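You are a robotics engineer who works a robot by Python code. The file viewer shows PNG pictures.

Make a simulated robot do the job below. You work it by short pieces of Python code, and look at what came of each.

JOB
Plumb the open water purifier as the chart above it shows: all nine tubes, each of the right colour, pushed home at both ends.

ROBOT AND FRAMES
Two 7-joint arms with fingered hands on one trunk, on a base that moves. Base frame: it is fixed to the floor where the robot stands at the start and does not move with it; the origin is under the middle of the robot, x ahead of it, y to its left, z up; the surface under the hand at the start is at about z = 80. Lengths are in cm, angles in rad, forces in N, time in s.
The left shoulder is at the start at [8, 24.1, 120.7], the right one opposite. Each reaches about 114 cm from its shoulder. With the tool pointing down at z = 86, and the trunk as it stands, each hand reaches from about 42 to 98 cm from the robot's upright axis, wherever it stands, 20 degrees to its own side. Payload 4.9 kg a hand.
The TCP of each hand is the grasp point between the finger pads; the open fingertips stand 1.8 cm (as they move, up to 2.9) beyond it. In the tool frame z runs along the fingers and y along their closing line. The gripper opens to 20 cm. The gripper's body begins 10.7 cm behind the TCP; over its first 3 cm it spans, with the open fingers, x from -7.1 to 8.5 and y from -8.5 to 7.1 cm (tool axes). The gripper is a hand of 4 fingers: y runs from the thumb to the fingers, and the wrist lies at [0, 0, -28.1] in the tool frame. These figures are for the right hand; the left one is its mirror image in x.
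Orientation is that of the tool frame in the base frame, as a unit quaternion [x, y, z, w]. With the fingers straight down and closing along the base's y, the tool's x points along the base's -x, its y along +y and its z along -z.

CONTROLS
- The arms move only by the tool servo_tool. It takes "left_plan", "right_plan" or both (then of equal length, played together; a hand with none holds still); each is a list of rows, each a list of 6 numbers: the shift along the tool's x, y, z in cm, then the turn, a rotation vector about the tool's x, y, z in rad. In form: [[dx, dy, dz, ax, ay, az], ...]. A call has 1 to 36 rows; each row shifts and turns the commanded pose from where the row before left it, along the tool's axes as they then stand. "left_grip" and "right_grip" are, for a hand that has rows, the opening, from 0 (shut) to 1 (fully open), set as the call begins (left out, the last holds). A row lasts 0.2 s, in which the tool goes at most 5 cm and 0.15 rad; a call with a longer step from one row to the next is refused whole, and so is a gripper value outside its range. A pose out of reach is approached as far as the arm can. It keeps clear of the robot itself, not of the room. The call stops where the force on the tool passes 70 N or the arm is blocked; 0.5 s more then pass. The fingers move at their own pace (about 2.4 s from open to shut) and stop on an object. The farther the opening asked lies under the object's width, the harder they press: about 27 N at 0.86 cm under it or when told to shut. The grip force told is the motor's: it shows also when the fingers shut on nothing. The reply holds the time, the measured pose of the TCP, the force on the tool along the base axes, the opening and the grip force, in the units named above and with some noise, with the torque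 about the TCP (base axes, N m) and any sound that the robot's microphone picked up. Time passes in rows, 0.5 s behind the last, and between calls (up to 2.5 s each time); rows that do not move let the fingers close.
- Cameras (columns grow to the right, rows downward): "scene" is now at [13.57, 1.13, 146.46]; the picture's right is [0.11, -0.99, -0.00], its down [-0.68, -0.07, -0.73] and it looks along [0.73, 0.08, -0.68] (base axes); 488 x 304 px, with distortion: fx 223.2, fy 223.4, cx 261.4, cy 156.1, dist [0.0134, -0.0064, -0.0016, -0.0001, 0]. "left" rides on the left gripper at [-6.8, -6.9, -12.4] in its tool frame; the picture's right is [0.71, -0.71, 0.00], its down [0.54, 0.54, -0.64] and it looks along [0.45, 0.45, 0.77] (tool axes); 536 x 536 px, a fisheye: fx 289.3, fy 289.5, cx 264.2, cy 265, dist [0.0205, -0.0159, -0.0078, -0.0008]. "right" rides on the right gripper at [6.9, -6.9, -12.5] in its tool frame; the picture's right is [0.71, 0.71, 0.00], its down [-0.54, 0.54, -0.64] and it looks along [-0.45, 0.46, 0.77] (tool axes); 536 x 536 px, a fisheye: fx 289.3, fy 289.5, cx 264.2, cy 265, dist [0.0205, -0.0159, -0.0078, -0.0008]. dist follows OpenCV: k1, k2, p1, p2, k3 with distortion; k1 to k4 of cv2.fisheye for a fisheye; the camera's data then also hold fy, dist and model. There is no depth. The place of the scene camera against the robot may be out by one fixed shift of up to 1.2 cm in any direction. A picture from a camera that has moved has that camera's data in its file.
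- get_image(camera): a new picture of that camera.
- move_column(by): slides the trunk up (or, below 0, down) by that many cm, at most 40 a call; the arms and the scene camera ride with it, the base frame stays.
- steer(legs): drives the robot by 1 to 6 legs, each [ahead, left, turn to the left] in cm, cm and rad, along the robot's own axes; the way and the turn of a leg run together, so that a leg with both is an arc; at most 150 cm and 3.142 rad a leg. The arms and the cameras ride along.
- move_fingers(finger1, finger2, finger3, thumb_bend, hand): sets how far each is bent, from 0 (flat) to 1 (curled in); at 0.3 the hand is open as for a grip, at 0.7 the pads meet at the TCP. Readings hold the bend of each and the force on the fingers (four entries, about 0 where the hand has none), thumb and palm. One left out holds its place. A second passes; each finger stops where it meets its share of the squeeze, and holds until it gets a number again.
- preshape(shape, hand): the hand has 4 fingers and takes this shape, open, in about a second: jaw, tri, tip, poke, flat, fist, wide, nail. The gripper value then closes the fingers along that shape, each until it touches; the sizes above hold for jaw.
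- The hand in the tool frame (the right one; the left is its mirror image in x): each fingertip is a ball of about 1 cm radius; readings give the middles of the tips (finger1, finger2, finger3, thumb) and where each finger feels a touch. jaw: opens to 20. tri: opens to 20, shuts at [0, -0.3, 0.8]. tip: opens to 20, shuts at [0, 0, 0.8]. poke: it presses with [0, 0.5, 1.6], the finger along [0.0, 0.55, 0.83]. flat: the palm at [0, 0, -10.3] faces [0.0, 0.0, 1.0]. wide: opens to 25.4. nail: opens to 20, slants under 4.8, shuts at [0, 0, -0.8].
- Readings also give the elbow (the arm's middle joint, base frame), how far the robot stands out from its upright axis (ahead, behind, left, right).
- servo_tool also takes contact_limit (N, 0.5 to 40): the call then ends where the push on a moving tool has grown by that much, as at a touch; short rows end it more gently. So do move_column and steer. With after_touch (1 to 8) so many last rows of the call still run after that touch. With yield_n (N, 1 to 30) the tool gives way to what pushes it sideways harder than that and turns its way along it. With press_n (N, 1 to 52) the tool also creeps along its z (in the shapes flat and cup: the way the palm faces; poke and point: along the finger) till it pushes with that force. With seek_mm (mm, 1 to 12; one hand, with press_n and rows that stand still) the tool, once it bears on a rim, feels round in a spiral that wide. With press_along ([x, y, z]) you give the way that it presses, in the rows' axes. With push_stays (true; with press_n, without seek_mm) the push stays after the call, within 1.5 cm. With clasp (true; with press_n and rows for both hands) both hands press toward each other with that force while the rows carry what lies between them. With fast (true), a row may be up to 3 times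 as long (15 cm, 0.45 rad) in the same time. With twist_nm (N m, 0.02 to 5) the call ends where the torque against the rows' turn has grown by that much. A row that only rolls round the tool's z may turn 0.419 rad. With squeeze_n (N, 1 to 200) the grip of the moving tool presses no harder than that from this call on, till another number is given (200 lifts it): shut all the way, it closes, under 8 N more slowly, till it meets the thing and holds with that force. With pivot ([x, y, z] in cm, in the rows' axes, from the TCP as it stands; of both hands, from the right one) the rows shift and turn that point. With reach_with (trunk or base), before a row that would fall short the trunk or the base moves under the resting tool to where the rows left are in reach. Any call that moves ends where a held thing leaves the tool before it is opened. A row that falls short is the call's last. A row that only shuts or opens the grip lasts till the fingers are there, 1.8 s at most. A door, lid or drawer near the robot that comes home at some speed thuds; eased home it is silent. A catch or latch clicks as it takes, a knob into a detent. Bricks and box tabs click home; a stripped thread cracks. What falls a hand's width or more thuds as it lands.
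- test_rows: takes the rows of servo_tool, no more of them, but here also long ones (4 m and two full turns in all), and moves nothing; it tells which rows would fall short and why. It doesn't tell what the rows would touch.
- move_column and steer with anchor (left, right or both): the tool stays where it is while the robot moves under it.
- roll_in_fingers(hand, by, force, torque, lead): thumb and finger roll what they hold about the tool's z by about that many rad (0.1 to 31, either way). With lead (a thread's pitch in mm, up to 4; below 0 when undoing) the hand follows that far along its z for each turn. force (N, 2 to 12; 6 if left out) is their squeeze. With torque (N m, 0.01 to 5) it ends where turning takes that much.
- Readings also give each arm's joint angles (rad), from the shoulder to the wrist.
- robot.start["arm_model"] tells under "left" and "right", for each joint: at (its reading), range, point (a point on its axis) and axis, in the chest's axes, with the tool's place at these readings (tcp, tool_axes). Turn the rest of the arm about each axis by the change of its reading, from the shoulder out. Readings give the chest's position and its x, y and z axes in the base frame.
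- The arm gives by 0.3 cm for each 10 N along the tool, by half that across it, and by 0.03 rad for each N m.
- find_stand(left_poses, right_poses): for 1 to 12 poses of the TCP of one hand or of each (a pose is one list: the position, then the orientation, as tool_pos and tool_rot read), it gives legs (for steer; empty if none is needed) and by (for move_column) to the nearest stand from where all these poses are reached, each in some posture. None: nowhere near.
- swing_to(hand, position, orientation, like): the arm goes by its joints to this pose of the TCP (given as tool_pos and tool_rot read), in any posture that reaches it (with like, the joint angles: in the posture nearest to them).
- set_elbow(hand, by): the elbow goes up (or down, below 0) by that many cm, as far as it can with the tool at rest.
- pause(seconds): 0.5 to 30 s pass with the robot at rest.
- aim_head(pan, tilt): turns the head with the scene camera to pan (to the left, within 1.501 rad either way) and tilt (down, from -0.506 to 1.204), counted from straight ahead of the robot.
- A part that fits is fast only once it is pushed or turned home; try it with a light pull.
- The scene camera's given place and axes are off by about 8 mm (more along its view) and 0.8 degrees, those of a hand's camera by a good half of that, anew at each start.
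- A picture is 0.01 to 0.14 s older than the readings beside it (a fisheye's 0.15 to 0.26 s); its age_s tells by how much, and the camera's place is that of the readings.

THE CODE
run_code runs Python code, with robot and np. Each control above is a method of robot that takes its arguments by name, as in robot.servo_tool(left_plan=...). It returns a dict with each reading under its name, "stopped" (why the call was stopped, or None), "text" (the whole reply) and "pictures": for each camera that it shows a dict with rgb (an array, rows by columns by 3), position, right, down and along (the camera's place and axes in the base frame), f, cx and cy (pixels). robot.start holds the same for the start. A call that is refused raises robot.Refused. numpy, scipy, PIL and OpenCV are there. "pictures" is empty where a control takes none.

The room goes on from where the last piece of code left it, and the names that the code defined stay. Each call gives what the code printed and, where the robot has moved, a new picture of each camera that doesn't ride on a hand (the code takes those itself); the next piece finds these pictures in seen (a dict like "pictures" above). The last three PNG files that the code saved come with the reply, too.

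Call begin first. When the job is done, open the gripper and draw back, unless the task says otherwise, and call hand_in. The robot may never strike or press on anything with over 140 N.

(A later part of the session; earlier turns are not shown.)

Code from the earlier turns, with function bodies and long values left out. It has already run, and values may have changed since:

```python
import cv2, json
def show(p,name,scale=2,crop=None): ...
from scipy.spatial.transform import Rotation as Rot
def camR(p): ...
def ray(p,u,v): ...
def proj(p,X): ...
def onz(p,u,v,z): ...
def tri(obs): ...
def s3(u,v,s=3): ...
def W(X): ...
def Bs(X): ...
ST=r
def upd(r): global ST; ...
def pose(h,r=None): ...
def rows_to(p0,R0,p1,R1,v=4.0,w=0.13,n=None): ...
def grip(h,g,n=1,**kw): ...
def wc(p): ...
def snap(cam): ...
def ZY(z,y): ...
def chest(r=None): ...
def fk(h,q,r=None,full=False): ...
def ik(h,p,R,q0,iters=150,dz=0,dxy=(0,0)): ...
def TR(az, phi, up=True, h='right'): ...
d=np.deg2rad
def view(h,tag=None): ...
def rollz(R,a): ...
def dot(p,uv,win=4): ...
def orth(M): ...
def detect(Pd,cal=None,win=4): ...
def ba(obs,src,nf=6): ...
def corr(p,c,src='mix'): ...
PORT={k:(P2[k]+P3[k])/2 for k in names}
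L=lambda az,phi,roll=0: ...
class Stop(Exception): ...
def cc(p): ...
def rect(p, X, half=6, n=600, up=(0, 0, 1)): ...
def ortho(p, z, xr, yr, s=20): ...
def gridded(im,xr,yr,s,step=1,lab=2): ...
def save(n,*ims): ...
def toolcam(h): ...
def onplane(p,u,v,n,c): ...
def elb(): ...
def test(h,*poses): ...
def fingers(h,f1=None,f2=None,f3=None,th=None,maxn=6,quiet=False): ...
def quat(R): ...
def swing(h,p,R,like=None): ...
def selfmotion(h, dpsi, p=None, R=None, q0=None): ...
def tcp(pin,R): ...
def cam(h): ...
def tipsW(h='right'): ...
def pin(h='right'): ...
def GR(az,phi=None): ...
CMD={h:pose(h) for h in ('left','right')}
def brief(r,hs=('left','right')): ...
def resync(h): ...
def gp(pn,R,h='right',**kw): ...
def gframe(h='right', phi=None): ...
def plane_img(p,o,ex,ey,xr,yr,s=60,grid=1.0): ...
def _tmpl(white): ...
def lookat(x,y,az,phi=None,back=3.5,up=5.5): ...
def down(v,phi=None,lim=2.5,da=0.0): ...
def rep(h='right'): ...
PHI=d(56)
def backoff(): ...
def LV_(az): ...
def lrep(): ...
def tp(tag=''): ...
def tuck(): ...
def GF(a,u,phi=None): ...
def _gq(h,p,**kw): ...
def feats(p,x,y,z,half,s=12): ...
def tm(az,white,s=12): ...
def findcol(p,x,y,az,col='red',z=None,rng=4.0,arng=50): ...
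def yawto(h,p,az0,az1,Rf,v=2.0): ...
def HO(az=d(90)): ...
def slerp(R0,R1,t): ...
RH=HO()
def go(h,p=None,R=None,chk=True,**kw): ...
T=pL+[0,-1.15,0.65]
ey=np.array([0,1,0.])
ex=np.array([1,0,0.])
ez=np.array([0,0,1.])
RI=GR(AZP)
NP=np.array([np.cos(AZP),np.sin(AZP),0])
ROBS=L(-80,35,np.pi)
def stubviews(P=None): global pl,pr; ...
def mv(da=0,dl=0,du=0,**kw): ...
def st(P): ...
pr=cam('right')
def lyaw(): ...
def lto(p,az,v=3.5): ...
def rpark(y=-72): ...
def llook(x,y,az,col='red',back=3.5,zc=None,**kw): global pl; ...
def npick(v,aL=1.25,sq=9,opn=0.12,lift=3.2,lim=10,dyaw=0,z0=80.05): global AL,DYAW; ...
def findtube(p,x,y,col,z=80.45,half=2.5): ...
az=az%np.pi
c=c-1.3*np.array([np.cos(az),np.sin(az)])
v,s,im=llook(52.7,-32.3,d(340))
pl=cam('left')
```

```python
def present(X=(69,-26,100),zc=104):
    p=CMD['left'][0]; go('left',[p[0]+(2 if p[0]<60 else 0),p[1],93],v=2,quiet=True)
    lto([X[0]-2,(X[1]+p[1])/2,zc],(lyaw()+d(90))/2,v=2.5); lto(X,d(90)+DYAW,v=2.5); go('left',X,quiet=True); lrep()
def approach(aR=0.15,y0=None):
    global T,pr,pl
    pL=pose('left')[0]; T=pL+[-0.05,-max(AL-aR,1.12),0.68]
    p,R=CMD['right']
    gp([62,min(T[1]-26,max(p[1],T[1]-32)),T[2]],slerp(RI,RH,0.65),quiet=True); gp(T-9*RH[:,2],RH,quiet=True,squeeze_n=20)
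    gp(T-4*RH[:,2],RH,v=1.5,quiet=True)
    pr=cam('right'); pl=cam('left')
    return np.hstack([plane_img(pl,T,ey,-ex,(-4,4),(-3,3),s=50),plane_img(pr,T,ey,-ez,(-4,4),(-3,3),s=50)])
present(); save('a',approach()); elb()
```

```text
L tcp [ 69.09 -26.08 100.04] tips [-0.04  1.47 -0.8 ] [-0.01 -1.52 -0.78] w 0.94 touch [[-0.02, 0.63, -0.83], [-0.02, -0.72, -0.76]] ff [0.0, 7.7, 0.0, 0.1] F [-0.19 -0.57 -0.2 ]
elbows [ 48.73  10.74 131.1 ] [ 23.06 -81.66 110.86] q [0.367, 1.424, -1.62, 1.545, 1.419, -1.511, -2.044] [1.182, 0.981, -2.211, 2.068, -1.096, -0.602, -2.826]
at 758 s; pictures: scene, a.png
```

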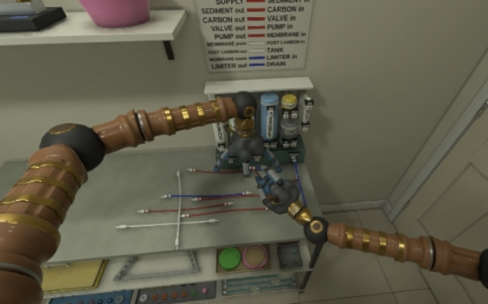

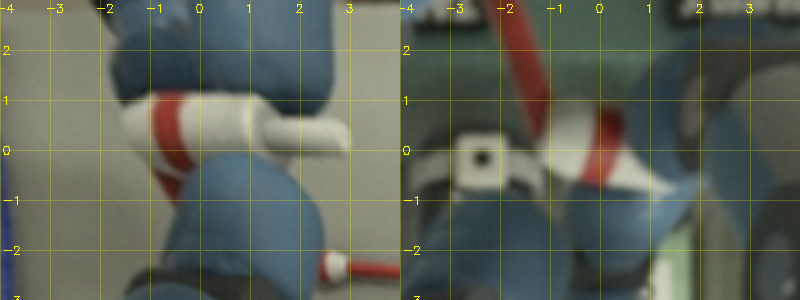

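```python
def delta(n=3):
    D=[]
    for i in range(n):
        upd(robot.pause(seconds=0.5)); t=np.array(ST['right_fingertips']); c=ST.get('right_touch') or [None]*4
        if c[0] is None or c[2] is None: return None,t[0,0]-t[2,0]
        D.append((np.array(c[0])+c[2]-t[0]-t[2])/2)
    D=np.mean(D,0)*2.0
    return np.array([-D[1]*np.sin(PHI)+D[2]*np.cos(PHI),-D[1]*np.cos(PHI)-D[2]*np.sin(PHI)]),t[0,0]-t[2,0]
def take():
    gp(T-1.5*RH[:,2],RH,v=0.6,contact_limit=3,quiet=True,ok=True); gp(T,RH,v=0.3,contact_limit=3,ok=True,quiet=True)
    for it in range(4):
        e=T+pose('left')[0]-PL0-pin() if it==0 else np.zeros(3)
        if np.abs(e).max()>0.15: _gq('right',CMD['right'][0]+0.8*e,v=0.3,learn=0)
        fingers('right',0.76,None,0.76,None,quiet=True); D,sep=delta(); print(' delta(a,u)',D,'sep %.2f'%sep,'pin-left',pin()-pose('left')[0],ST['right_finger forces'][:3])
        if D is None: raise Stop('no touch')
        if abs(D[1])<0.22 and sep>2.6: break
        fingers('right',0.655,None,0.655,None,quiet=True); o,G=gframe(); _gq('right',CMD['right'][0]+D[1]*G[:,2]*0.9,v=0.3,learn=0)
    else: raise Stop('not centred')
def release_left():
    grip('left',0.2,2)
    p=CMD['left'][0]; go('left',p+[0,2,1.5],v=1,quiet=True,ok=True); go('left',p+[0,4.5,3],v=2,quiet=True)
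    go('right',squeeze_n=38,quiet=True); fingers('right',0.78,None,0.78,None,quiet=True); D,sep=delta(2); print(' delta',D,'sep %.2f'%sep,ST['right_finger forces'][:3])
def stubviews(a1=7):
    global pr,pl
    pr=cam('right'); pl=cam('left'); o,G=gframe()
    return plane_img(pr,o,G[:,0],G[:,1],(-1.5,a1),(-2,2),s=70),plane_img(pl,o,G[:,0],G[:,2],(-1.5,a1),(-2,2),s=70)
PL0=T-[-0.05,-max(AL-0.15,1.12),0.68]
take(); release_left(); save('a',*stubviews(4.5))
o,G=gframe(); print((pl['position']-o)@G,(pr['position']-o)@G)
```

```text
delta(a,u) [-0.07 -0.03] sep 2.87 pin-left [ 0.06 -1.33  0.7 ] [4.7, 0.1, 5.1]
 delta [-0.02 -0.2 ] sep 2.87 [8.7, 0.1, 8.7]
[ 13.16 -15.84  -7.92] [-1.56 -6.72 14.98]
at 774 s; pictures: scene, a.png
```

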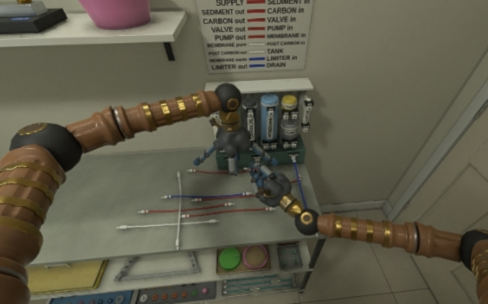

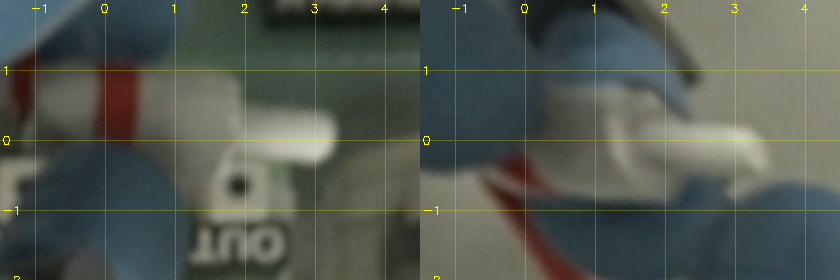

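```python
def lpark():
    p=CMD['left'][0]; go('left',p+[0,4,9],v=3,quiet=True); go('left',[66,max(4,p[1]+22),110],quiet=True)
def setup(name,tip,yaw=0,pitch=0,lean=0):
    # tip: stub tip in the grasp frame; yaw,pitch: stub direction in it (deg); lean: + leans the hand to the left
    global PN,PT,TIP,RP,G0
    PN=name; PT=PORT[name]; TIP=np.array(tip,float); LP=np.cross(ez,NP)
    u=ez*np.cos(d(lean))+LP*np.sin(d(lean)); G0=np.array([NP,np.cross(u,NP),u]).T
    Rd=Rot.from_euler('zy',[d(yaw),-d(pitch)]).as_matrix(); G=G0@Rd.T; RP=GF(G[:,0],G[:,2])
def rel():
    o,G=gframe(); return (PT-(o+G@TIP))@G0
def at_gap(g):
    Gc=RP@np.array([[0,-np.sin(PHI),np.cos(PHI)],np.cross([0,-np.cos(PHI),-np.sin(PHI)],[0,-np.sin(PHI),np.cos(PHI)]),[0,-np.cos(PHI),-np.sin(PHI)]]).T
    return PT-g*NP-Gc@TIP
def mvG(v3,**kw): return _gq('right',CMD['right'][0]+G0@np.array(v3,float),learn=0,**kw)
def align(g,tol=0.09,off=(0,0)):
    for i in range(4):
        e=rel()-[g,-off[0],-off[1]]
        if np.abs(e[1:]).max()<tol and abs(e[0])<0.3: break
        mvG(e*0.7,v=0.5)
def Fa(): return float(-W(ST['right_wrist_force'])@NP)
def heard(): return [l for l in ST['text'].split('\n') if 'heard' in l]
def portview(half=3):
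    global pr
    pr=cam('right'); o,G=gframe(); t=o+G@TIP; r_=rel()
    return plane_img(pr,t,G0[:,0],G0[:,1],(-4,4),(-2.5,2.5),s=60)
def lay(yt,x0=63.5):
    gp([67,(pin()[1]+yt)/2,111],slerp(RH,RI,0.5),v=2.2,quiet=True); gp([x0,yt,120],RI,v=2.2,quiet=True); upd(robot.pause(seconds=1.0))
    E=at_gap(2.5); gp([x0+2,yt,114],RI,v=1.5,quiet=True); gp([(x0+E[0])/2+1,(yt+E[1])/2,(114+E[2])/2],slerp(RI,RP,0.5),v=1.5,quiet=True); gp(E,RP,v=1.5,quiet=True)
lpark(); setup('PUMPo',[3.25,0.1,-0.1],yaw=-3,pitch=-4)
lay(-45); align(1.0); print(rel(),ST['right_finger forces']); elb()
i1=portview(); ps=snap('scene')
save('a',i1,cv2.resize(ps['rgb'][110:260,180:400],None,fx=2,fy=2,interpolation=cv2.INTER_CUBIC))
```

```text
[1.17 0.   0.07] [8.3, 0.0, 8.3, 0.0, 0.0, 0.0]
elbows [ 35.31  32.31 134.82] [ 35.02 -77.76 116.93] q [0.944, 1.503, -1.492, 1.81, 1.522, -1.66, -2.37] [0.883, 1.098, -1.597, 1.717, 0.607, -1.145, -2.281]
at 795 s; pictures: scene, a.png
```

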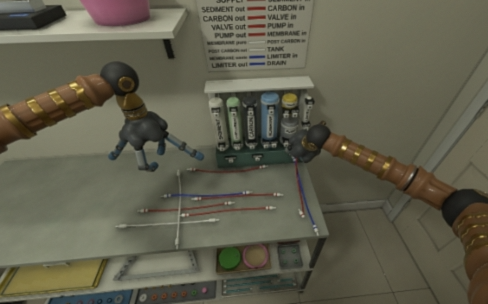

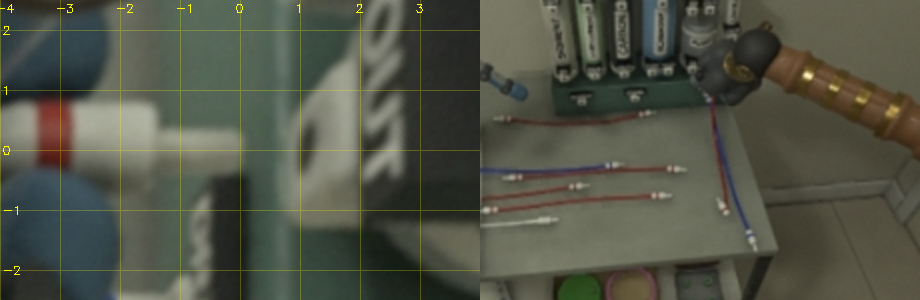

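```python
def log(t=''): print('  %s rel'%t,rel(),'F %.1f'%Fa(),'ff',ST['right_finger forces'][0:3:2],'tip',ST['right_fingertips'][0],heard() or '')
def enter():
    align(0.45)
    r=mvG([1.3,0,0],v=0.1,contact_limit=2.5); log('touch')
    if rel()[0]>-0.55:
        mvG([-0.5,0,0],v=0.25)
        at=[float(x) for x in pose('right')[1].T@NP]
        r=upd(robot.servo_tool(right_plan=[[0]*6]*10,press_n=10,press_along=at,seek_mm=4)); resync('right'); log('seek'); print('  ',r['stopped'])
    return rel()[0]<-0.9
def push(Fmax=19):
    if any('snap' in h for h in heard()): return True
    for i in range(16):
        F=Fa(); mvG([0.2,0,0.04 if F>2 else 0],v=0.1)
        if heard() or Fa()>Fmax or rel()[0]<-2.9: break
    log('push'); return any('snap' in h for h in heard())
def pull():
    for i in range(10):
        mvG([-0.2,0,-0.03],v=0.2)
        if Fa()<-3.5 or heard(): break
    log('pull'); ok=Fa()<-3.5 and rel()[0]<-0.9
    for i in range(4):
        mvG([0.15,0,0.03],v=0.15)
        if Fa()>-1: break
    return ok
def letgo(b=0.665):
    fingers('right',b,None,b,None,quiet=True)
    p,R=CMD['right']; r=go('right',p-4.5*R[:,2],v=0.8,ok=True,quiet=True,contact_limit=5); 
    r=go('right',p-4.5*R[:,2]+[-4,0,4],v=1.2,ok=True,quiet=True,contact_limit=5)
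    global pr; pr=cam('right'); return rect(pr,PT-1.5*NP,5,300)['rgb']
def plug(b=0.665):
    if not enter(): save('a',portview()); raise Stop('not in')
    if not push(): save('a',portview()); raise Stop('no snap')
    if not pull(): save('a',portview()); raise Stop('pull failed')
    return letgo(b)
save('a',plug())
```

```text
touch rel [-0.47 -0.05  0.02] F 0.8 ff [9.1, 8.8] tip [1.07, -0.01, 0.5] 
  seek rel [-1.32 -0.09 -0.15] F 4.9 ff [10.2, 9.8] tip [1.1, 0.23, 0.55] 
   stopped in row 10 (right hand): it sank and bears again, or is held from two sides; the commanded pose is now the measured one
  push rel [-1.93 -0.14 -0.15] F 9.6 ff [11.9, 10.2] tip [1.06, 0.49, 0.46] ['heard: snap']
  pull rel [-1.4  -0.12  0.09] F -6.4 ff [7.8, 7.1] tip [1.23, -0.25, 0.46]
at 834 s; pictures: scene, a.png
```

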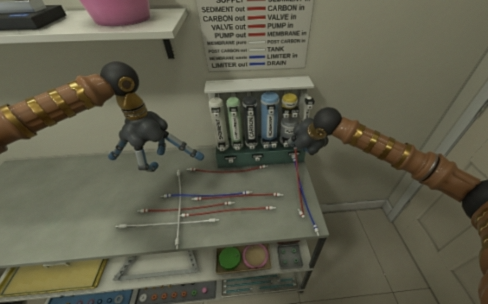

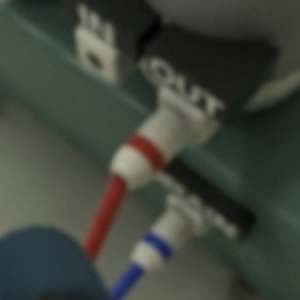

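```python
def rhome():
    p=pin(); gp([72,min(p[1]-8,-56),max(p[2],102)],RI,quiet=True); rpark(-76); fingers('right',0.635,None,0.635,None,quiet=True)
def handover(X=(69,-26,100),zc=104):
    global PL0
    present(X,zc); PL0=pose('left')[0]; im=approach(); take(); release_left()
    i1,i2=stubviews(4.5); save('a',im); save('b',i1,i2)
rhome()
v,s,im=llook(70.8,-38.5,d(270)); save('c',im)
assert s>0.6
npick(v); handover()
```

```text
collar at 69.85 -37.53 heading 261.0 score 0.81
 L tcp [ 69.79 -38.53  80.32] tips [ 0.    2.22 -0.88] [ 0.07 -2.27 -0.78] w 2.5 touch [[14.67, 0.0, -0.56]] ff [0.0, 0.1, 6.3, 0.0] F [ 0.   -0.32  7.4 ]
 L tcp [ 69.88 -38.69  80.3 ] tips [ 0.    2.22 -0.88] [ 0.07 -2.27 -0.78] w 2.51 touch [[14.57, -0.06, -0.57]] ff [0.1, 0.0, 4.7, 0.1] F [1.29 2.63 4.9 ]
 L tcp [ 69.79 -38.74  80.35] tips [-0.03  1.46 -0.88] [ 0.01 -1.4  -0.97] w 1.05 touch [[-13.85, 0.0, 0.23], [0.03, 0.77, -0.62], [14.83, 0.03, -0.87], [-0.04, -0.6, -0.72]] ff [3.0, 6.3, 5.4, 0.1] F [-0.57 -0.76  7.6 ]
 L tcp [ 69.56 -38.81  83.22] tips [-0.03  1.46 -0.88] [ 0.01 -1.4  -0.97] w 1.05 touch [[-0.03, 0.67, -0.64], [-0.01, -0.62, -0.65]] ff [0.0, 6.5, 0.0, 0.0] F [-0.44 -0.06  0.3 ]
 AL 1.21
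 L tcp [ 68.95 -25.9   99.93] tips [ 0.    1.44 -0.74] [-0.03 -1.3  -0.9 ] w 0.96 touch [[-0.02, 0.76, -0.67], [0.06, -0.61, -0.67]] ff [0.0, 6.7, 0.0, 0.0] F [-0.32 -0.63 -1.  ]
 delta(a,u) [-0.07 -0.28] sep 2.73 pin-left [-0.17 -1.22  0.64] [4.5, 0.0, 4.8]
 delta(a,u) [-0.08 -0.09] sep 3.01 pin-left [ 0.07 -1.23  0.47] [4.4, 0.0, 5.0]
 delta [-0.09 -0.17] sep 2.68 [8.5, 0.0, 8.7]
at 901 s; pictures: scene, c.png, a.png, b.png
```

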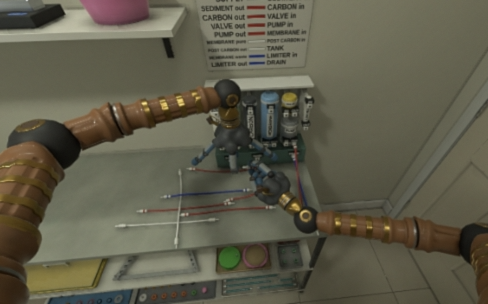

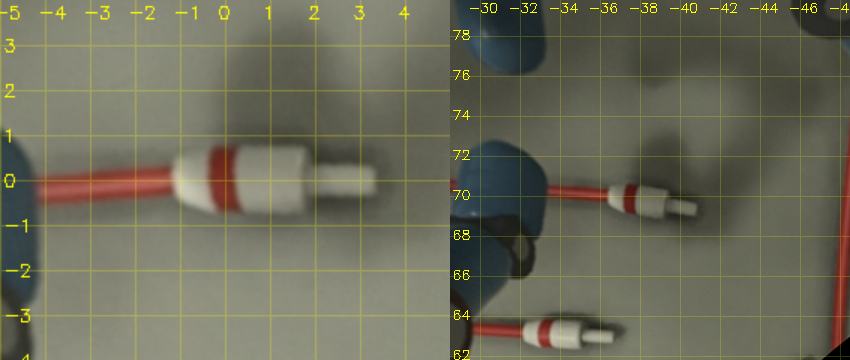

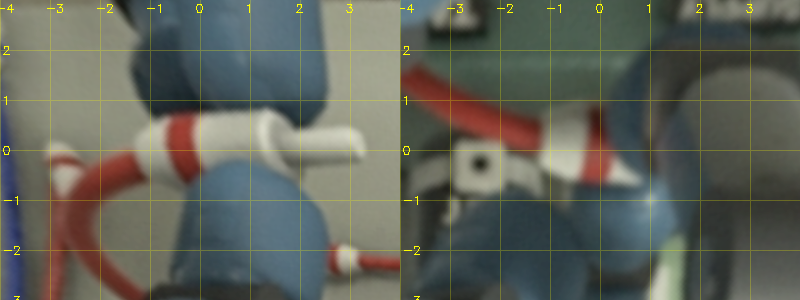

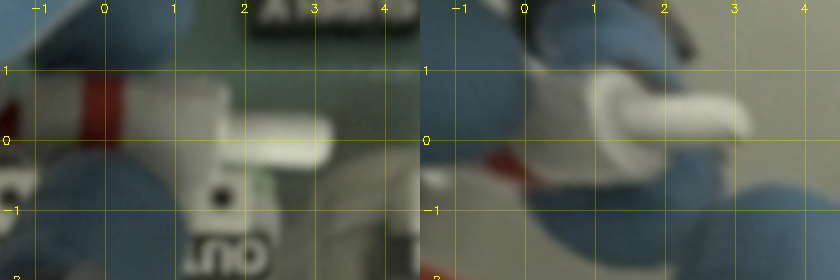

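```python
lpark(); setup('PUMPi',[3.2,-0.12,0.21],yaw=-3,pitch=1,lean=25)
lay(-39); align(1.0); print(rel(),ST['right_finger forces']); elb()
i1=portview(); ps=snap('scene')
save('a',i1,cv2.resize(ps['rgb'][110:260,180:400],None,fx=2,fy=2,interpolation=cv2.INTER_CUBIC))
```

```text
[1.12 0.09 0.04] [8.0, 0.1, 8.0, 0.0, 0.0, 0.1]
elbows [ 35.09  32.39 135.95] [ 44.34 -68.86 124.52] q [0.944, 1.513, -1.513, 1.81, 1.524, -1.639, -2.285] [0.571, 1.272, -1.742, 1.588, 0.569, -1.464, -2.175]
at 924 s; pictures: scene, a.png
```

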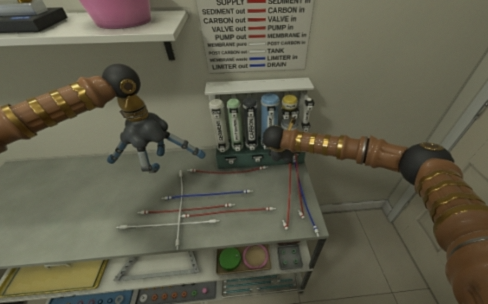

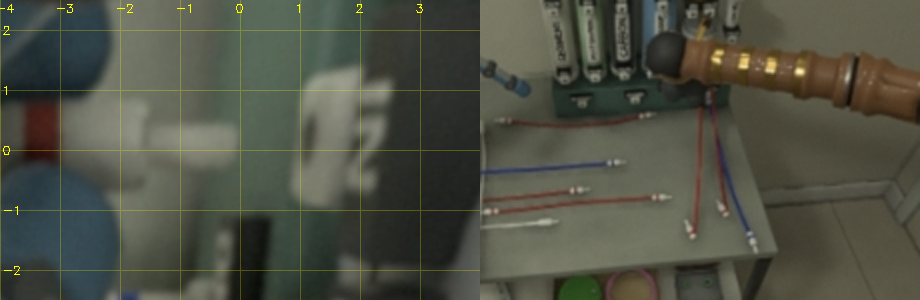

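```python
i1=plug(); rhome()
v,s,im=llook(63.2,-33.3,d(270)); save('a',i1); save('b',im)
```

```text
touch rel [-0.55 -0.01  0.16] F 1.5 ff [8.4, 8.3] tip [1.32, 0.06, 0.53] 
  seek rel [-1.37 -0.03 -0.12] F 4.8 ff [9.5, 9.4] tip [1.22, 0.3, 0.47] 
   stopped in row 10 (right hand): it sank and bears again, or is held from two sides; the commanded pose is now the measured one
  push rel [-2.25  0.01 -0.35] F 8.4 ff [10.6, 9.2] tip [1.27, 0.64, 0.49] ['heard: snap']
  pull rel [-1.45 -0.12 -0.03] F -4.2 ff [7.4, 6.9] tip [1.31, -0.08, 0.45] 
collar at 63.30 -33.58 heading 267.0 score 0.81
at 969 s; pictures: scene, a.png, b.png
```

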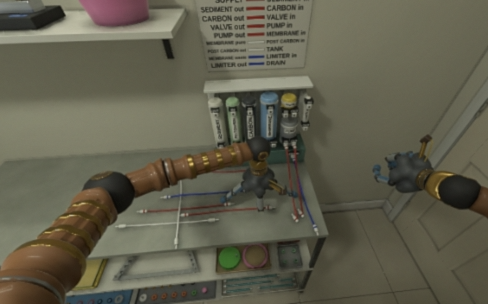

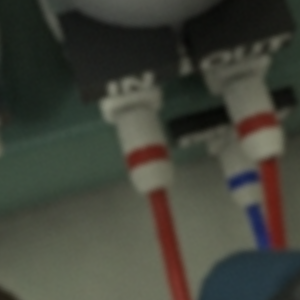

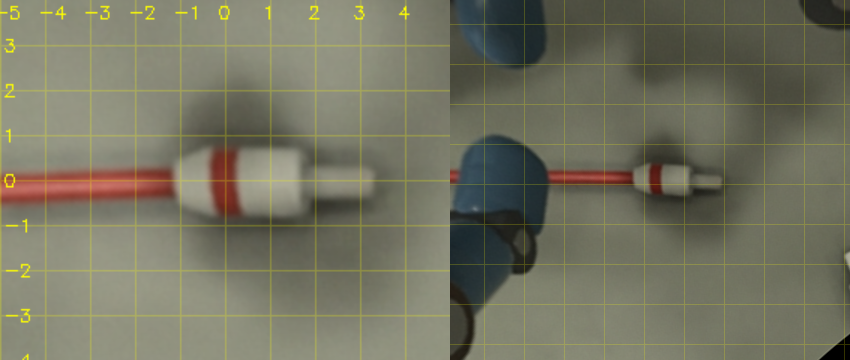

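```python
npick(v); handover()
```

```text
L tcp [ 63.2  -34.81  80.19] tips [-0.03  2.06 -0.74] [-0.01 -2.18 -0.85] w 2.44 touch [[-0.05, 2.11, 0.09], [0.0, -2.13, 0.14]] ff [0.0, 0.5, 0.0, 0.0] F [-2.28 -0.83  4.4 ]
 L tcp [ 63.19 -34.83  80.28] tips [-0.08  1.5  -0.87] [-0.05 -1.32 -0.75] w 0.93 touch [[-13.92, -0.02, 0.22], [-0.1, 0.8, -0.69], [0.0, -0.6, -0.71]] ff [1.8, 7.4, 0.1, 0.1] F [-0.22  1.23  8.6 ]
 L tcp [ 63.16 -34.93  83.37] tips [-0.01  1.43 -0.84] [-0.05 -1.32 -0.75] w 0.93 touch [[0.11, 0.81, -0.69], [0.0, -0.56, -0.68]] ff [0.1, 7.4, 0.0, 0.1] F [ 0.38  0.82 -0.1 ]
 AL 1.25
 L tcp [ 69.11 -26.08  99.95] tips [-0.01  1.43 -0.84] [-0.05 -1.32 -0.75] w 0.91 touch [[0.02, 0.77, -0.59], [-0.06, -0.67, -0.59]] ff [0.0, 7.3, 0.1, 0.0] F [-0.66 -0.1   0.  ]
 delta(a,u) [ 0.04 -0.09] sep 2.97 pin-left [-0.02 -1.16  0.66] [3.5, 0.0, 5.2]
 delta [ 0.01 -0.15] sep 2.81 [8.5, 0.0, 8.8]
at 1014 s; pictures: scene, a.png, b.png
```

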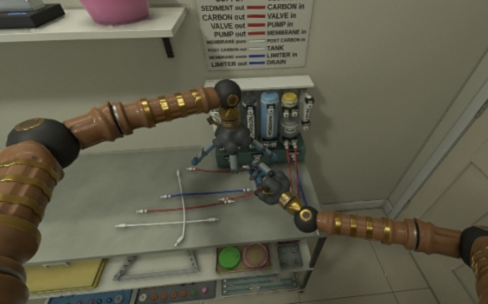

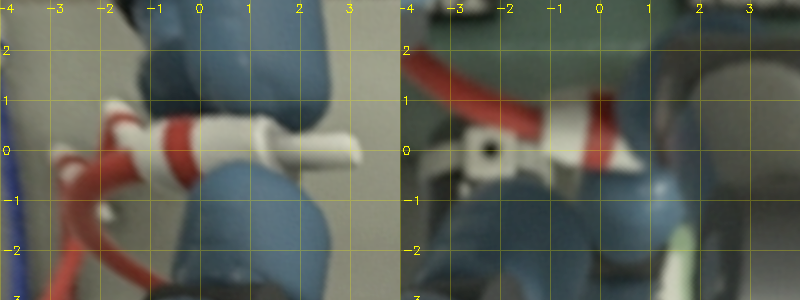

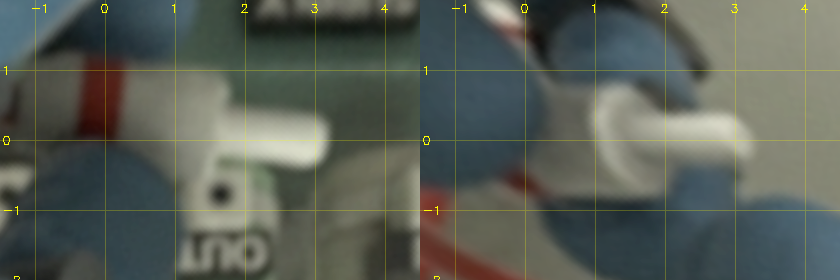

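```python
def tableview():
    global ps
    ps=snap('scene'); return cv2.resize(ps['rgb'][110:260,150:370],None,fx=2,fy=2,interpolation=cv2.INTER_CUBIC)
lpark(); go('left',[66,14,110],quiet=True); setup('SUPPLY',[3.15,-0.02,0.03],yaw=-5,pitch=-2)
lay(-27); align(1.0); print(rel(),ST['right_finger forces']); elb()
save('a',portview(),tableview())
```

```text
[1.18 0.   0.02] [8.2, 0.0, 8.2, 0.1, 0.1, 0.0]
elbows [ 30.18  36.2  136.18] [ 46.75 -55.84 118.72] q [1.087, 1.553, -1.52, 1.761, 1.559, -1.62, -2.473] [0.251, 1.169, -1.702, 1.367, 0.579, -1.124, -1.864]
at 1038 s; pictures: scene, a.png
```

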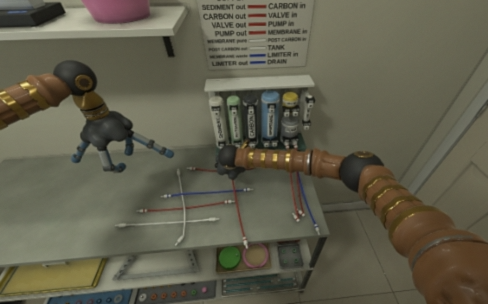

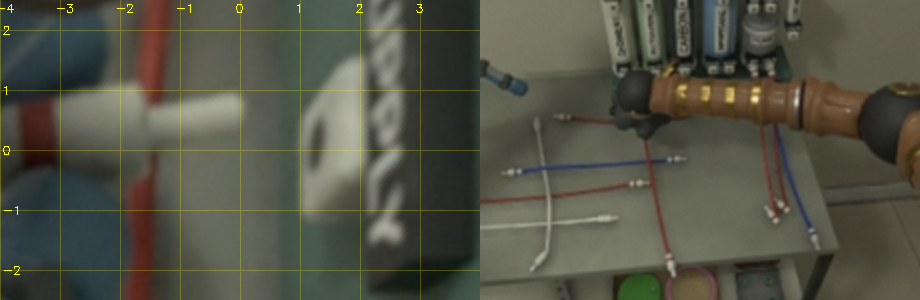

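```python
def observe(dy=24,z=None):
    P=PT; X=np.array([73,P[1]+dy,max(P[2]+8,99) if z is None else z])
    go('left',(CMD['left'][0]+X)/2+[0,3,3],slerp(CMD['left'][1],ROBS,0.5),quiet=True); go('left',X,ROBS,quiet=True)
def twoviews():
    global pr,pl
    pr=cam('right'); pl=cam('left'); o,G=gframe(); t=o+G@TIP
    print('rel',rel(),'camL',(pl['position']-t)@G0,'camR',(pr['position']-t)@G0)
    return np.hstack([plane_img(pr,t,G0[:,0],G0[:,1],(-4,3),(-2,2),s=70),plane_img(pl,t,G0[:,0],G0[:,2],(-4,3),(-2,2),s=70)])
observe(20); save('a',twoviews()); print(delta())
```

```text
rel [ 1.21 -0.08  0.14] camL [-8.01 36.65 14.88] camR [-4.52 -7.11 14.79]
(array([-0.03, -0.06]), np.float64(2.82))
at 1044 s; pictures: scene, a.png
```

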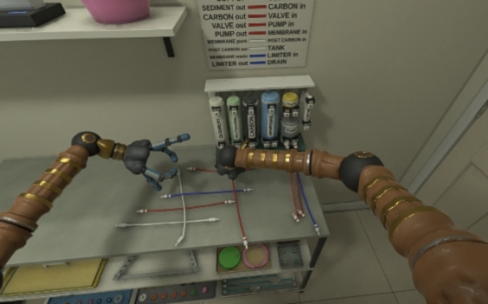

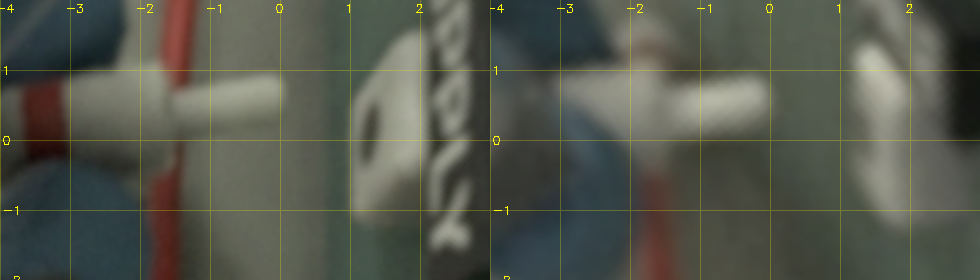

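```python
_setup=setup
def setup(name,tip,yaw=0,pitch=0,lean=0):
    global YPL; YPL=(yaw,pitch,lean); _setup(name,tip,yaw,pitch,lean)
def adjust(lo,uo,ls,us,da=0,gap=1.2):
    o,G=gframe(); t=o+G@TIP; cR=(pr['position']-t)@G0; cL=(pl['position']-t)@G0
    M=np.array([[1,-cR[1]/cR[2]],[-cL[2]/cL[1],1]]); lu=np.linalg.solve(M,[lo,uo]); sl=np.linalg.solve(M,[ls,us])
    tip=TIP+G.T@G0@np.array([da,lu[0],lu[1]]); dv=G.T@G0@np.array([1,np.tan(d(sl[0])),np.tan(d(sl[1]))])
    setup(PN,tip,np.rad2deg(np.arctan2(dv[1],dv[0])),np.rad2deg(np.arctan2(dv[2],dv[0])),YPL[2]); print('tip',TIP,'yaw,pitch',np.round(YPL,1))
    gp(at_gap(gap),RP,v=0.6,w=0.05,quiet=True); align(gap)
adjust(0.52,0.6,7,8,da=-0.15); save('a',twoviews())
```

```text
Traceback (most recent call last):
  File "code75", line 11, in <module>
    adjust(0.52,0.6,7,8,da=-0.15); save('a',twoviews())
    ~~~~~~^^^^^^^^^^^^^^^^^^^^^^^
  File "code75", line 9, in adjust
    setup(PN,tip,np.rad2deg(np.arctan2(dv[1],dv[0])),np.rad2deg(np.arctan2(dv[2],dv[0])),YPL[2]); print('tip',TIP,'yaw,pitch',np.round(YPL,1))
                                                                                         ^^^
NameError: name 'YPL' is not defined
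at 1044 s; pictures: none, as the robot has not moved
```

```python
YPL=(-5,-2,0)
adjust(0.52,0.6,7,8,da=-0.15); save('a',twoviews())
```

```text
tip [3.04 0.18 0.71] yaw,pitch [-2.5  7.1  0. ]
rel [ 1.17  0.01 -0.02] camL [-8.05 36.74 14.72] camR [-2.44 -7.05 14.72]
at 1047 s; pictures: scene, a.png
```

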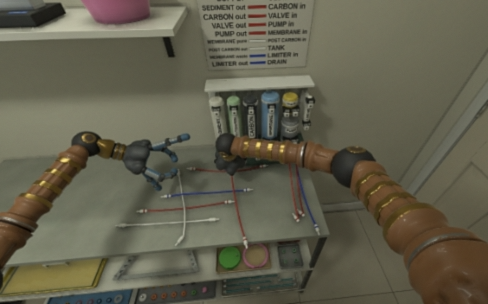

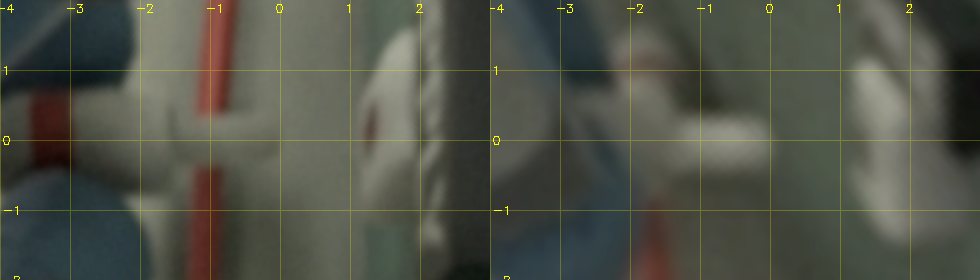

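```python
def lback():
    p,R=CMD['left']; go('left',p+[-6,6,5],slerp(R,LV_(d(90)),0.5),quiet=True); go('left',p+[-10,6,5],LV_(d(90)),quiet=True)
i1=plug(); rhome(); lback()
v,s,im=llook(52.5,-26,d(190)); save('a',i1); save('b',im)
```

```text
touch rel [-0.67 -0.22 -0.08] F 1.9 ff [8.8, 8.2] tip [1.23, -0.05, 0.54] 
Traceback (most recent call last):
  File "code77", line 4, in <module>
    i1=plug(); rhome(); lback()
  File "code68", line 32, in plug
    if not enter(): save('a',portview()); raise Stop('not in')
                                          ^^^^^^^^^^^^^^^^^^^^
Stop: not in
at 1053 s; pictures: scene, a.png
```

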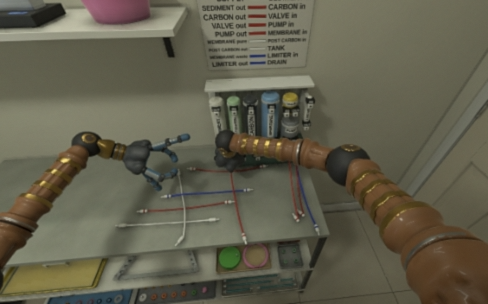

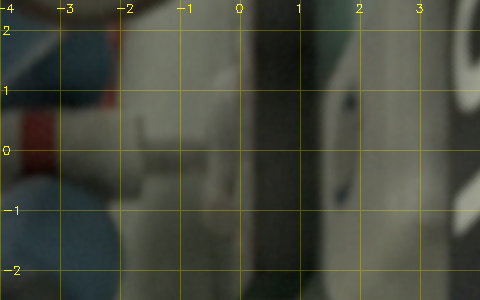

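```python
def enter():
    align(0.45)
    r=mvG([1.3,0,0],v=0.1,contact_limit=2.5); log('touch')
    if rel()[0]>-0.45:
        mvG([-0.5,0,0],v=0.25)
        at=[float(x) for x in pose('right')[1].T@NP]
        r=upd(robot.servo_tool(right_plan=[[0]*6]*10,press_n=10,press_along=at,seek_mm=4)); resync('right'); log('seek'); print('  ',r['stopped'])
        return rel()[0]<-0.9
    return True
def push(Fmax=17):
    if any('snap' in h for h in heard()): return True
    for i in range(16):
        F=Fa(); mvG([0.2,0,0.03 if F>3 else 0],v=0.1)
        if heard() or Fa()>Fmax or rel()[0]<-2.9 or (Fa()>9 and rel()[0]>-1.0): break
    log('push'); return any('snap' in h for h in heard())
def finish(b=0.665):
    if not push(): save('a',portview()); raise Stop('no snap')
    if not pull(): save('a',portview()); raise Stop('pull failed')
    return letgo(b)
i1=finish(); rhome(); lback()
v,s,im=llook(52.5,-26,d(190)); save('a',i1); save('b',im)
```

```text
push rel [-2.23 -0.24 -0.25] F 8.9 ff [10.9, 8.9] tip [1.22, 0.51, 0.47] ['heard: snap']
  pull rel [-1.36 -0.19  0.02] F -4.1 ff [7.8, 8.2] tip [1.23, -0.14, 0.45] 
collar at 52.20 -22.42 heading 194.0 score 0.72
at 1094 s; pictures: scene, a.png, b.png
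```

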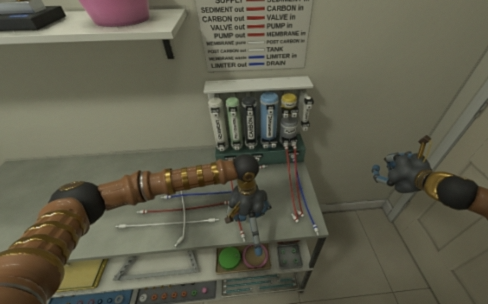

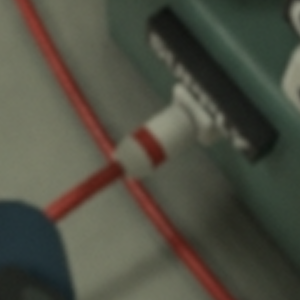

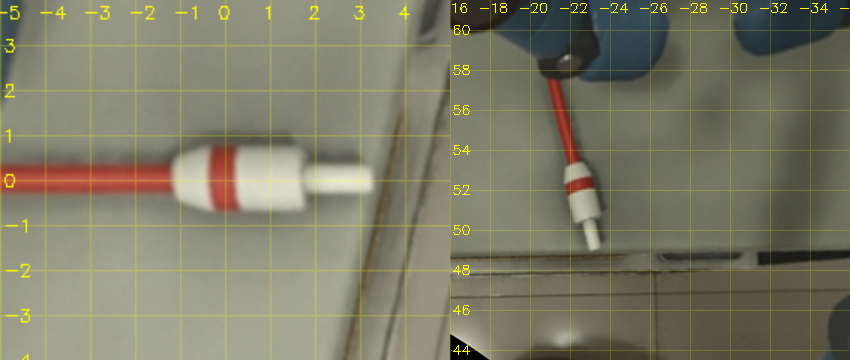

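```python
def present2(X,root):
    # root: rear of the plugged collar; keep within the tube's length
    p=CMD['left'][0]; X=np.array(X,float); u=(root-p)*[1,1,0]; u/=np.linalg.norm(u)
    m=p+4*u; m[2]=90; go('left',m,v=1.5,quiet=True)
    lto(X,d(90)+DYAW,v=1.5); go('left',X,quiet=True); lrep()
def handover2(first,X):
    global PL0
    root=PORT[first]-2.9*NP; print('span',np.linalg.norm(np.array(X)+[0,-2.5,0.7]-root))
    present2(X,root); PL0=pose('left')[0]; im=approach(); save('a',im); take(); release_left()
    i1,i2=stubviews(4.5); save('b',i1,i2)
npick(v); handover2('SUPPLY',(68,-3,96))
```

```text
L tcp [ 50.98 -22.77  80.17] tips [-0.01  2.13 -0.81] [-0.01 -2.15 -0.82] w 2.43 touch [[0.0, 2.05, 0.07], [0.01, -2.13, 0.06]] ff [0.1, 1.2, 0.0, 0.0] F [-0.32  2.21  3.7 ]
 L tcp [ 51.15 -22.79  80.19] tips [ 0.04  1.37 -0.81] [ 0.01 -1.4  -0.82] w 0.91 touch [[0.01, 0.86, -0.56], [0.04, -0.53, -0.67]] ff [0.0, 9.0, 0.1, 0.0] F [ 1.68 -0.66  3.1 ]
 L tcp [ 51.02 -22.84  83.24] tips [ 0.04  1.37 -0.81] [ 0.   -1.3  -0.82] w 0.85 touch [[0.02, 0.67, -0.61], [0.0, -0.6, -0.67]] ff [0.0, 7.5, 0.2, 0.1] F [0.28 0.54 0.1 ]
 AL 1.11
span 23.182507243682657
 L tcp [68.03 -3.04 96.06] tips [ 0.04  1.37 -0.81] [ 0.   -1.3  -0.82] w 0.85 touch [[-0.03, 0.68, -0.6], [-0.06, -0.6, -0.68]] ff [0.0, 7.5, 0.0, 0.0] F [ 0.25  1.08 -0.9 ]
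 delta(a,u) [ 0.13 -0.06] sep 2.83 pin-left [-0.08 -1.19  0.56] [4.8, 0.1, 5.3]
 delta [0.03 0.05] sep 2.80 [8.6, 0.0, 8.9]
at 1135 s; pictures: scene, a.png, b.png
```

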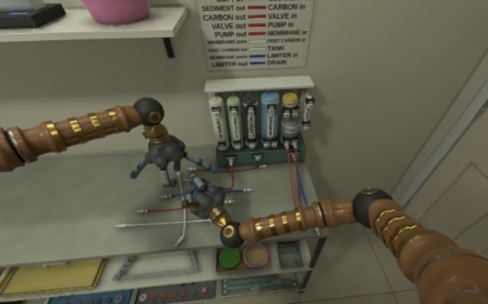

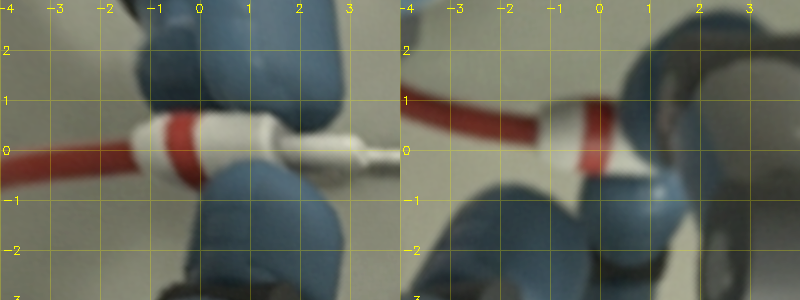

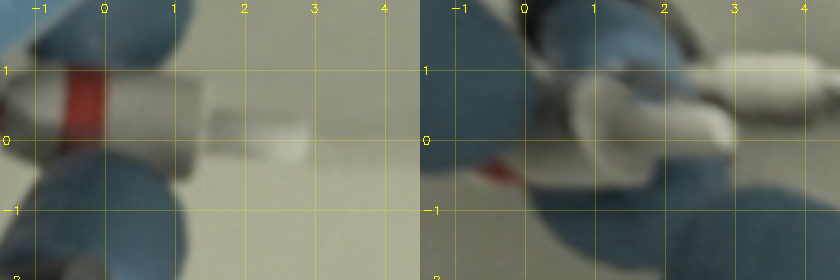

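```python
def carry():
    E=at_gap(4.0); p=pin()
    gp([(p[0]+E[0])/2-1,(p[1]+E[1])/2,max(p[2],(p[2]+E[2])/2)+1],slerp(CMD['right'][1],RP,0.6),v=1.2,w=0.1,quiet=True); gp(E,RP,v=1.2,w=0.1,quiet=True); gp(at_gap(1.2),RP,v=1,quiet=True); align(1.2); log('carried')
lpark(); setup('SEDi',[2.9,-0.05,0.12],yaw=-2,pitch=-3)
carry(); observe(20); save('a',twoviews()); save('b',tableview(),rect(pl,PT-7*NP,14,300)['rgb'])
```

```text
carried rel [ 1.19  0.02 -0.07] F -0.5 ff [8.4, 8.7] tip [1.2, -0.03, 0.65] 
rel [ 1.18  0.03 -0.08] camL [-8.27 36.95  9.35] camR [-4.93 -6.82 14.59]
at 1148 s; pictures: scene, a.png, b.png
```

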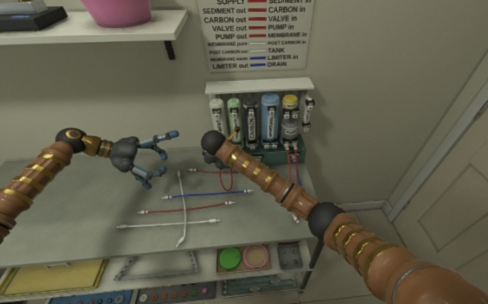

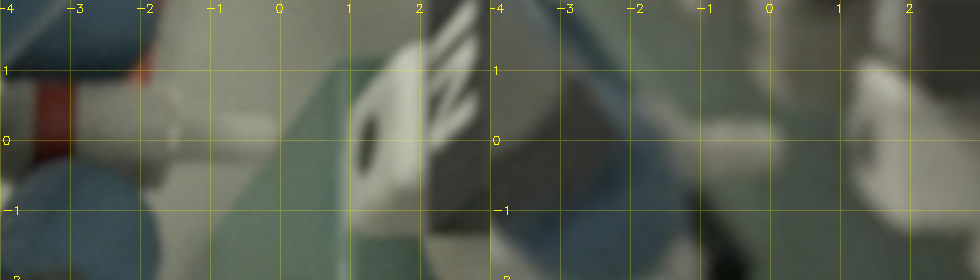

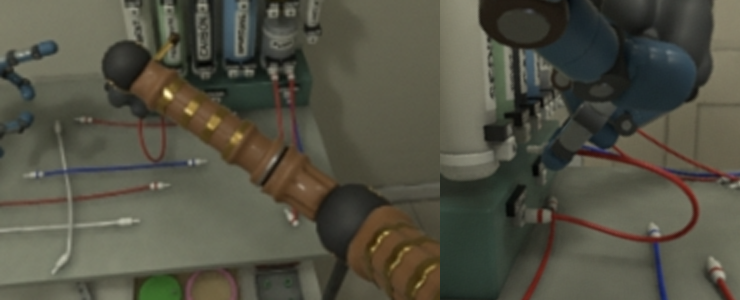

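```python
elb(); i1=plug(); elb(); rhome(); lback()
v,s,im=llook(59,-9.8,d(270),'white'); save('a',i1); save('b',im)
```

```text
elbows [ 27.09  32.89 118.  ] [ 39.85 -47.33 108.22] q [1.121, 1.093, -1.405, 1.381, 1.981, -1.297, -2.876] [0.026, 0.791, -0.934, 1.391, 0.141, -1.44, -2.288]
  touch rel [-0.48  0.02  0.02] F 0.8 ff [9.4, 8.9] tip [1.18, 0.15, 0.63] 
  push rel [-2.99 -0.22 -0.4 ] F 17.2 ff [16.5, 9.4] tip [1.27, 1.16, 0.51] 
Traceback (most recent call last):
  File "code81", line 2, in <module>
    elb(); i1=plug(); elb(); rhome(); lback()
              ~~~~^^
  File "code68", line 33, in plug
    if not push(): save('a',portview()); raise Stop('no snap')
                                         ^^^^^^^^^^^^^^^^^^^^^
Stop: no snap
at 1166 s; pictures: scene, a.png
```

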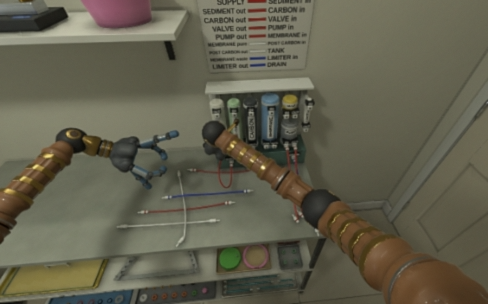

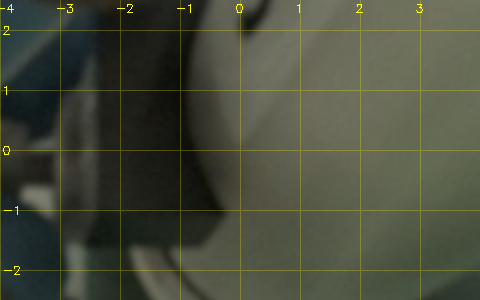

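```python
print(ST.get('right_touch'),ST['right_fingertips'])
for i in range(12):
    mvG([-0.2,0,-0.03],v=0.2)
    if Fa()<1.5: break
log('eased'); print(ST.get('right_touch'),ST['right_fingertips'])
def faceviews():
    global pr,pl
    pr=cam('right'); pl=cam('left')
    return np.hstack([plane_img(pr,PT,G0[:,0],G0[:,1],(-5,2),(-2.5,2.5),s=70),plane_img(pl,PT,G0[:,0],G0[:,2],(-5,2),(-2.5,2.5),s=70)])
save('a',faceviews())
```

```text
[[0.71, 1.11, 0.67], None, [-0.69, 0.42, 0.58], None] [[1.27, 1.16, 0.51], [0.03, -2.39, -7.86], [-1.31, 0.48, 0.51], [-0.02, 2.87, -3.39]]
  eased rel [-2.38 -0.13 -0.22] F 0.2 ff [8.4, 6.5] tip [1.45, 0.53, 0.56] 
[[0.66, 0.31, 0.54], None, [-0.7, -0.13, 0.69], None] [[1.45, 0.53, 0.56], [-0.02, -2.42, -7.98], [-1.41, -0.18, 0.59], [-0.02, 2.87, -3.39]]
at 1172 s; pictures: scene, a.png
```

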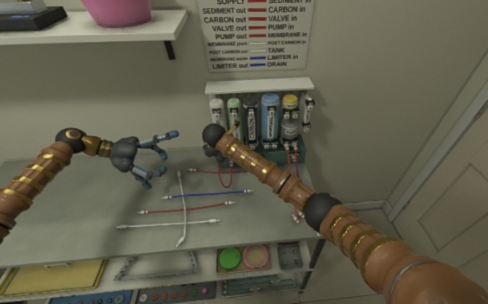

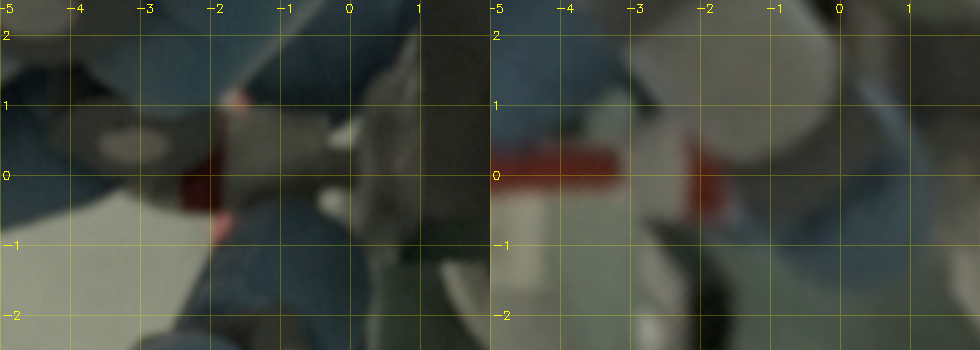

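```python
fingers('right',0.66,None,0.66,None,quiet=True); log('open')
def pinrel(): return (pin()-PT)@G0
def pinto(a,l=0,u=-0.15):
    for i in range(4):
        e=np.array([a,l,u])-pinrel()
        if np.abs(e).max()<0.12: break
        mvG(e*0.8,v=0.4)
pinto(-2.2); print(pinrel()); i1=faceviews()
go('right',squeeze_n=52,quiet=True); fingers('right',0.8,None,0.8,None,quiet=True); print(delta(2),ST['right_finger forces'])
for i in range(10):
    mvG([0.2,0,0.03],v=0.1); log(); 
    if heard() or Fa()>17: break
save('a',i1); save('b',faceviews())
```

```text
open rel [-2.19 -0.11 -0.38] F -0.3 ff [0.0, 0.0] tip [1.96, 0.14, 0.91] 
[-2.12 -0.08 -0.25]
(array([0.24, 0.21]), np.float64(2.84)) [8.6, 0.0, 8.4, 0.1, 0.0, 0.1]
   rel [-0.92  0.01  0.01] F 0.4 ff [9.2, 8.6] tip [1.45, 0.12, 0.54] 
   rel [-1.11 -0.1  -0.11] F 5.2 ff [10.5, 9.5] tip [1.34, 0.23, 0.53] 
   rel [-1.16 -0.05 -0.1 ] F 6.7 ff [11.0, 9.9] tip [1.24, 0.18, 0.52] 
   rel [-1.36 -0.07 -0.21] F 7.8 ff [11.4, 10.1] tip [1.38, 0.35, 0.51] 
   rel [-1.51 -0.13 -0.1 ] F 9.2 ff [11.6, 10.3] tip [1.3, 0.49, 0.44] 
   rel [-1.66 -0.18 -0.18] F 12.2 ff [12.2, 10.4] tip [1.25, 0.6, 0.51] 
   rel [-1.76 -0.19 -0.17] F 14.2 ff [12.8, 10.2] tip [1.27, 0.72, 0.53] 
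   rel [-2.12 -0.25 -0.28] F 10.8 ff [12.2, 9.7] tip [1.39, 0.69, 0.46] ['heard: snap']
at 1191 s; pictures: scene, a.png, b.png
```

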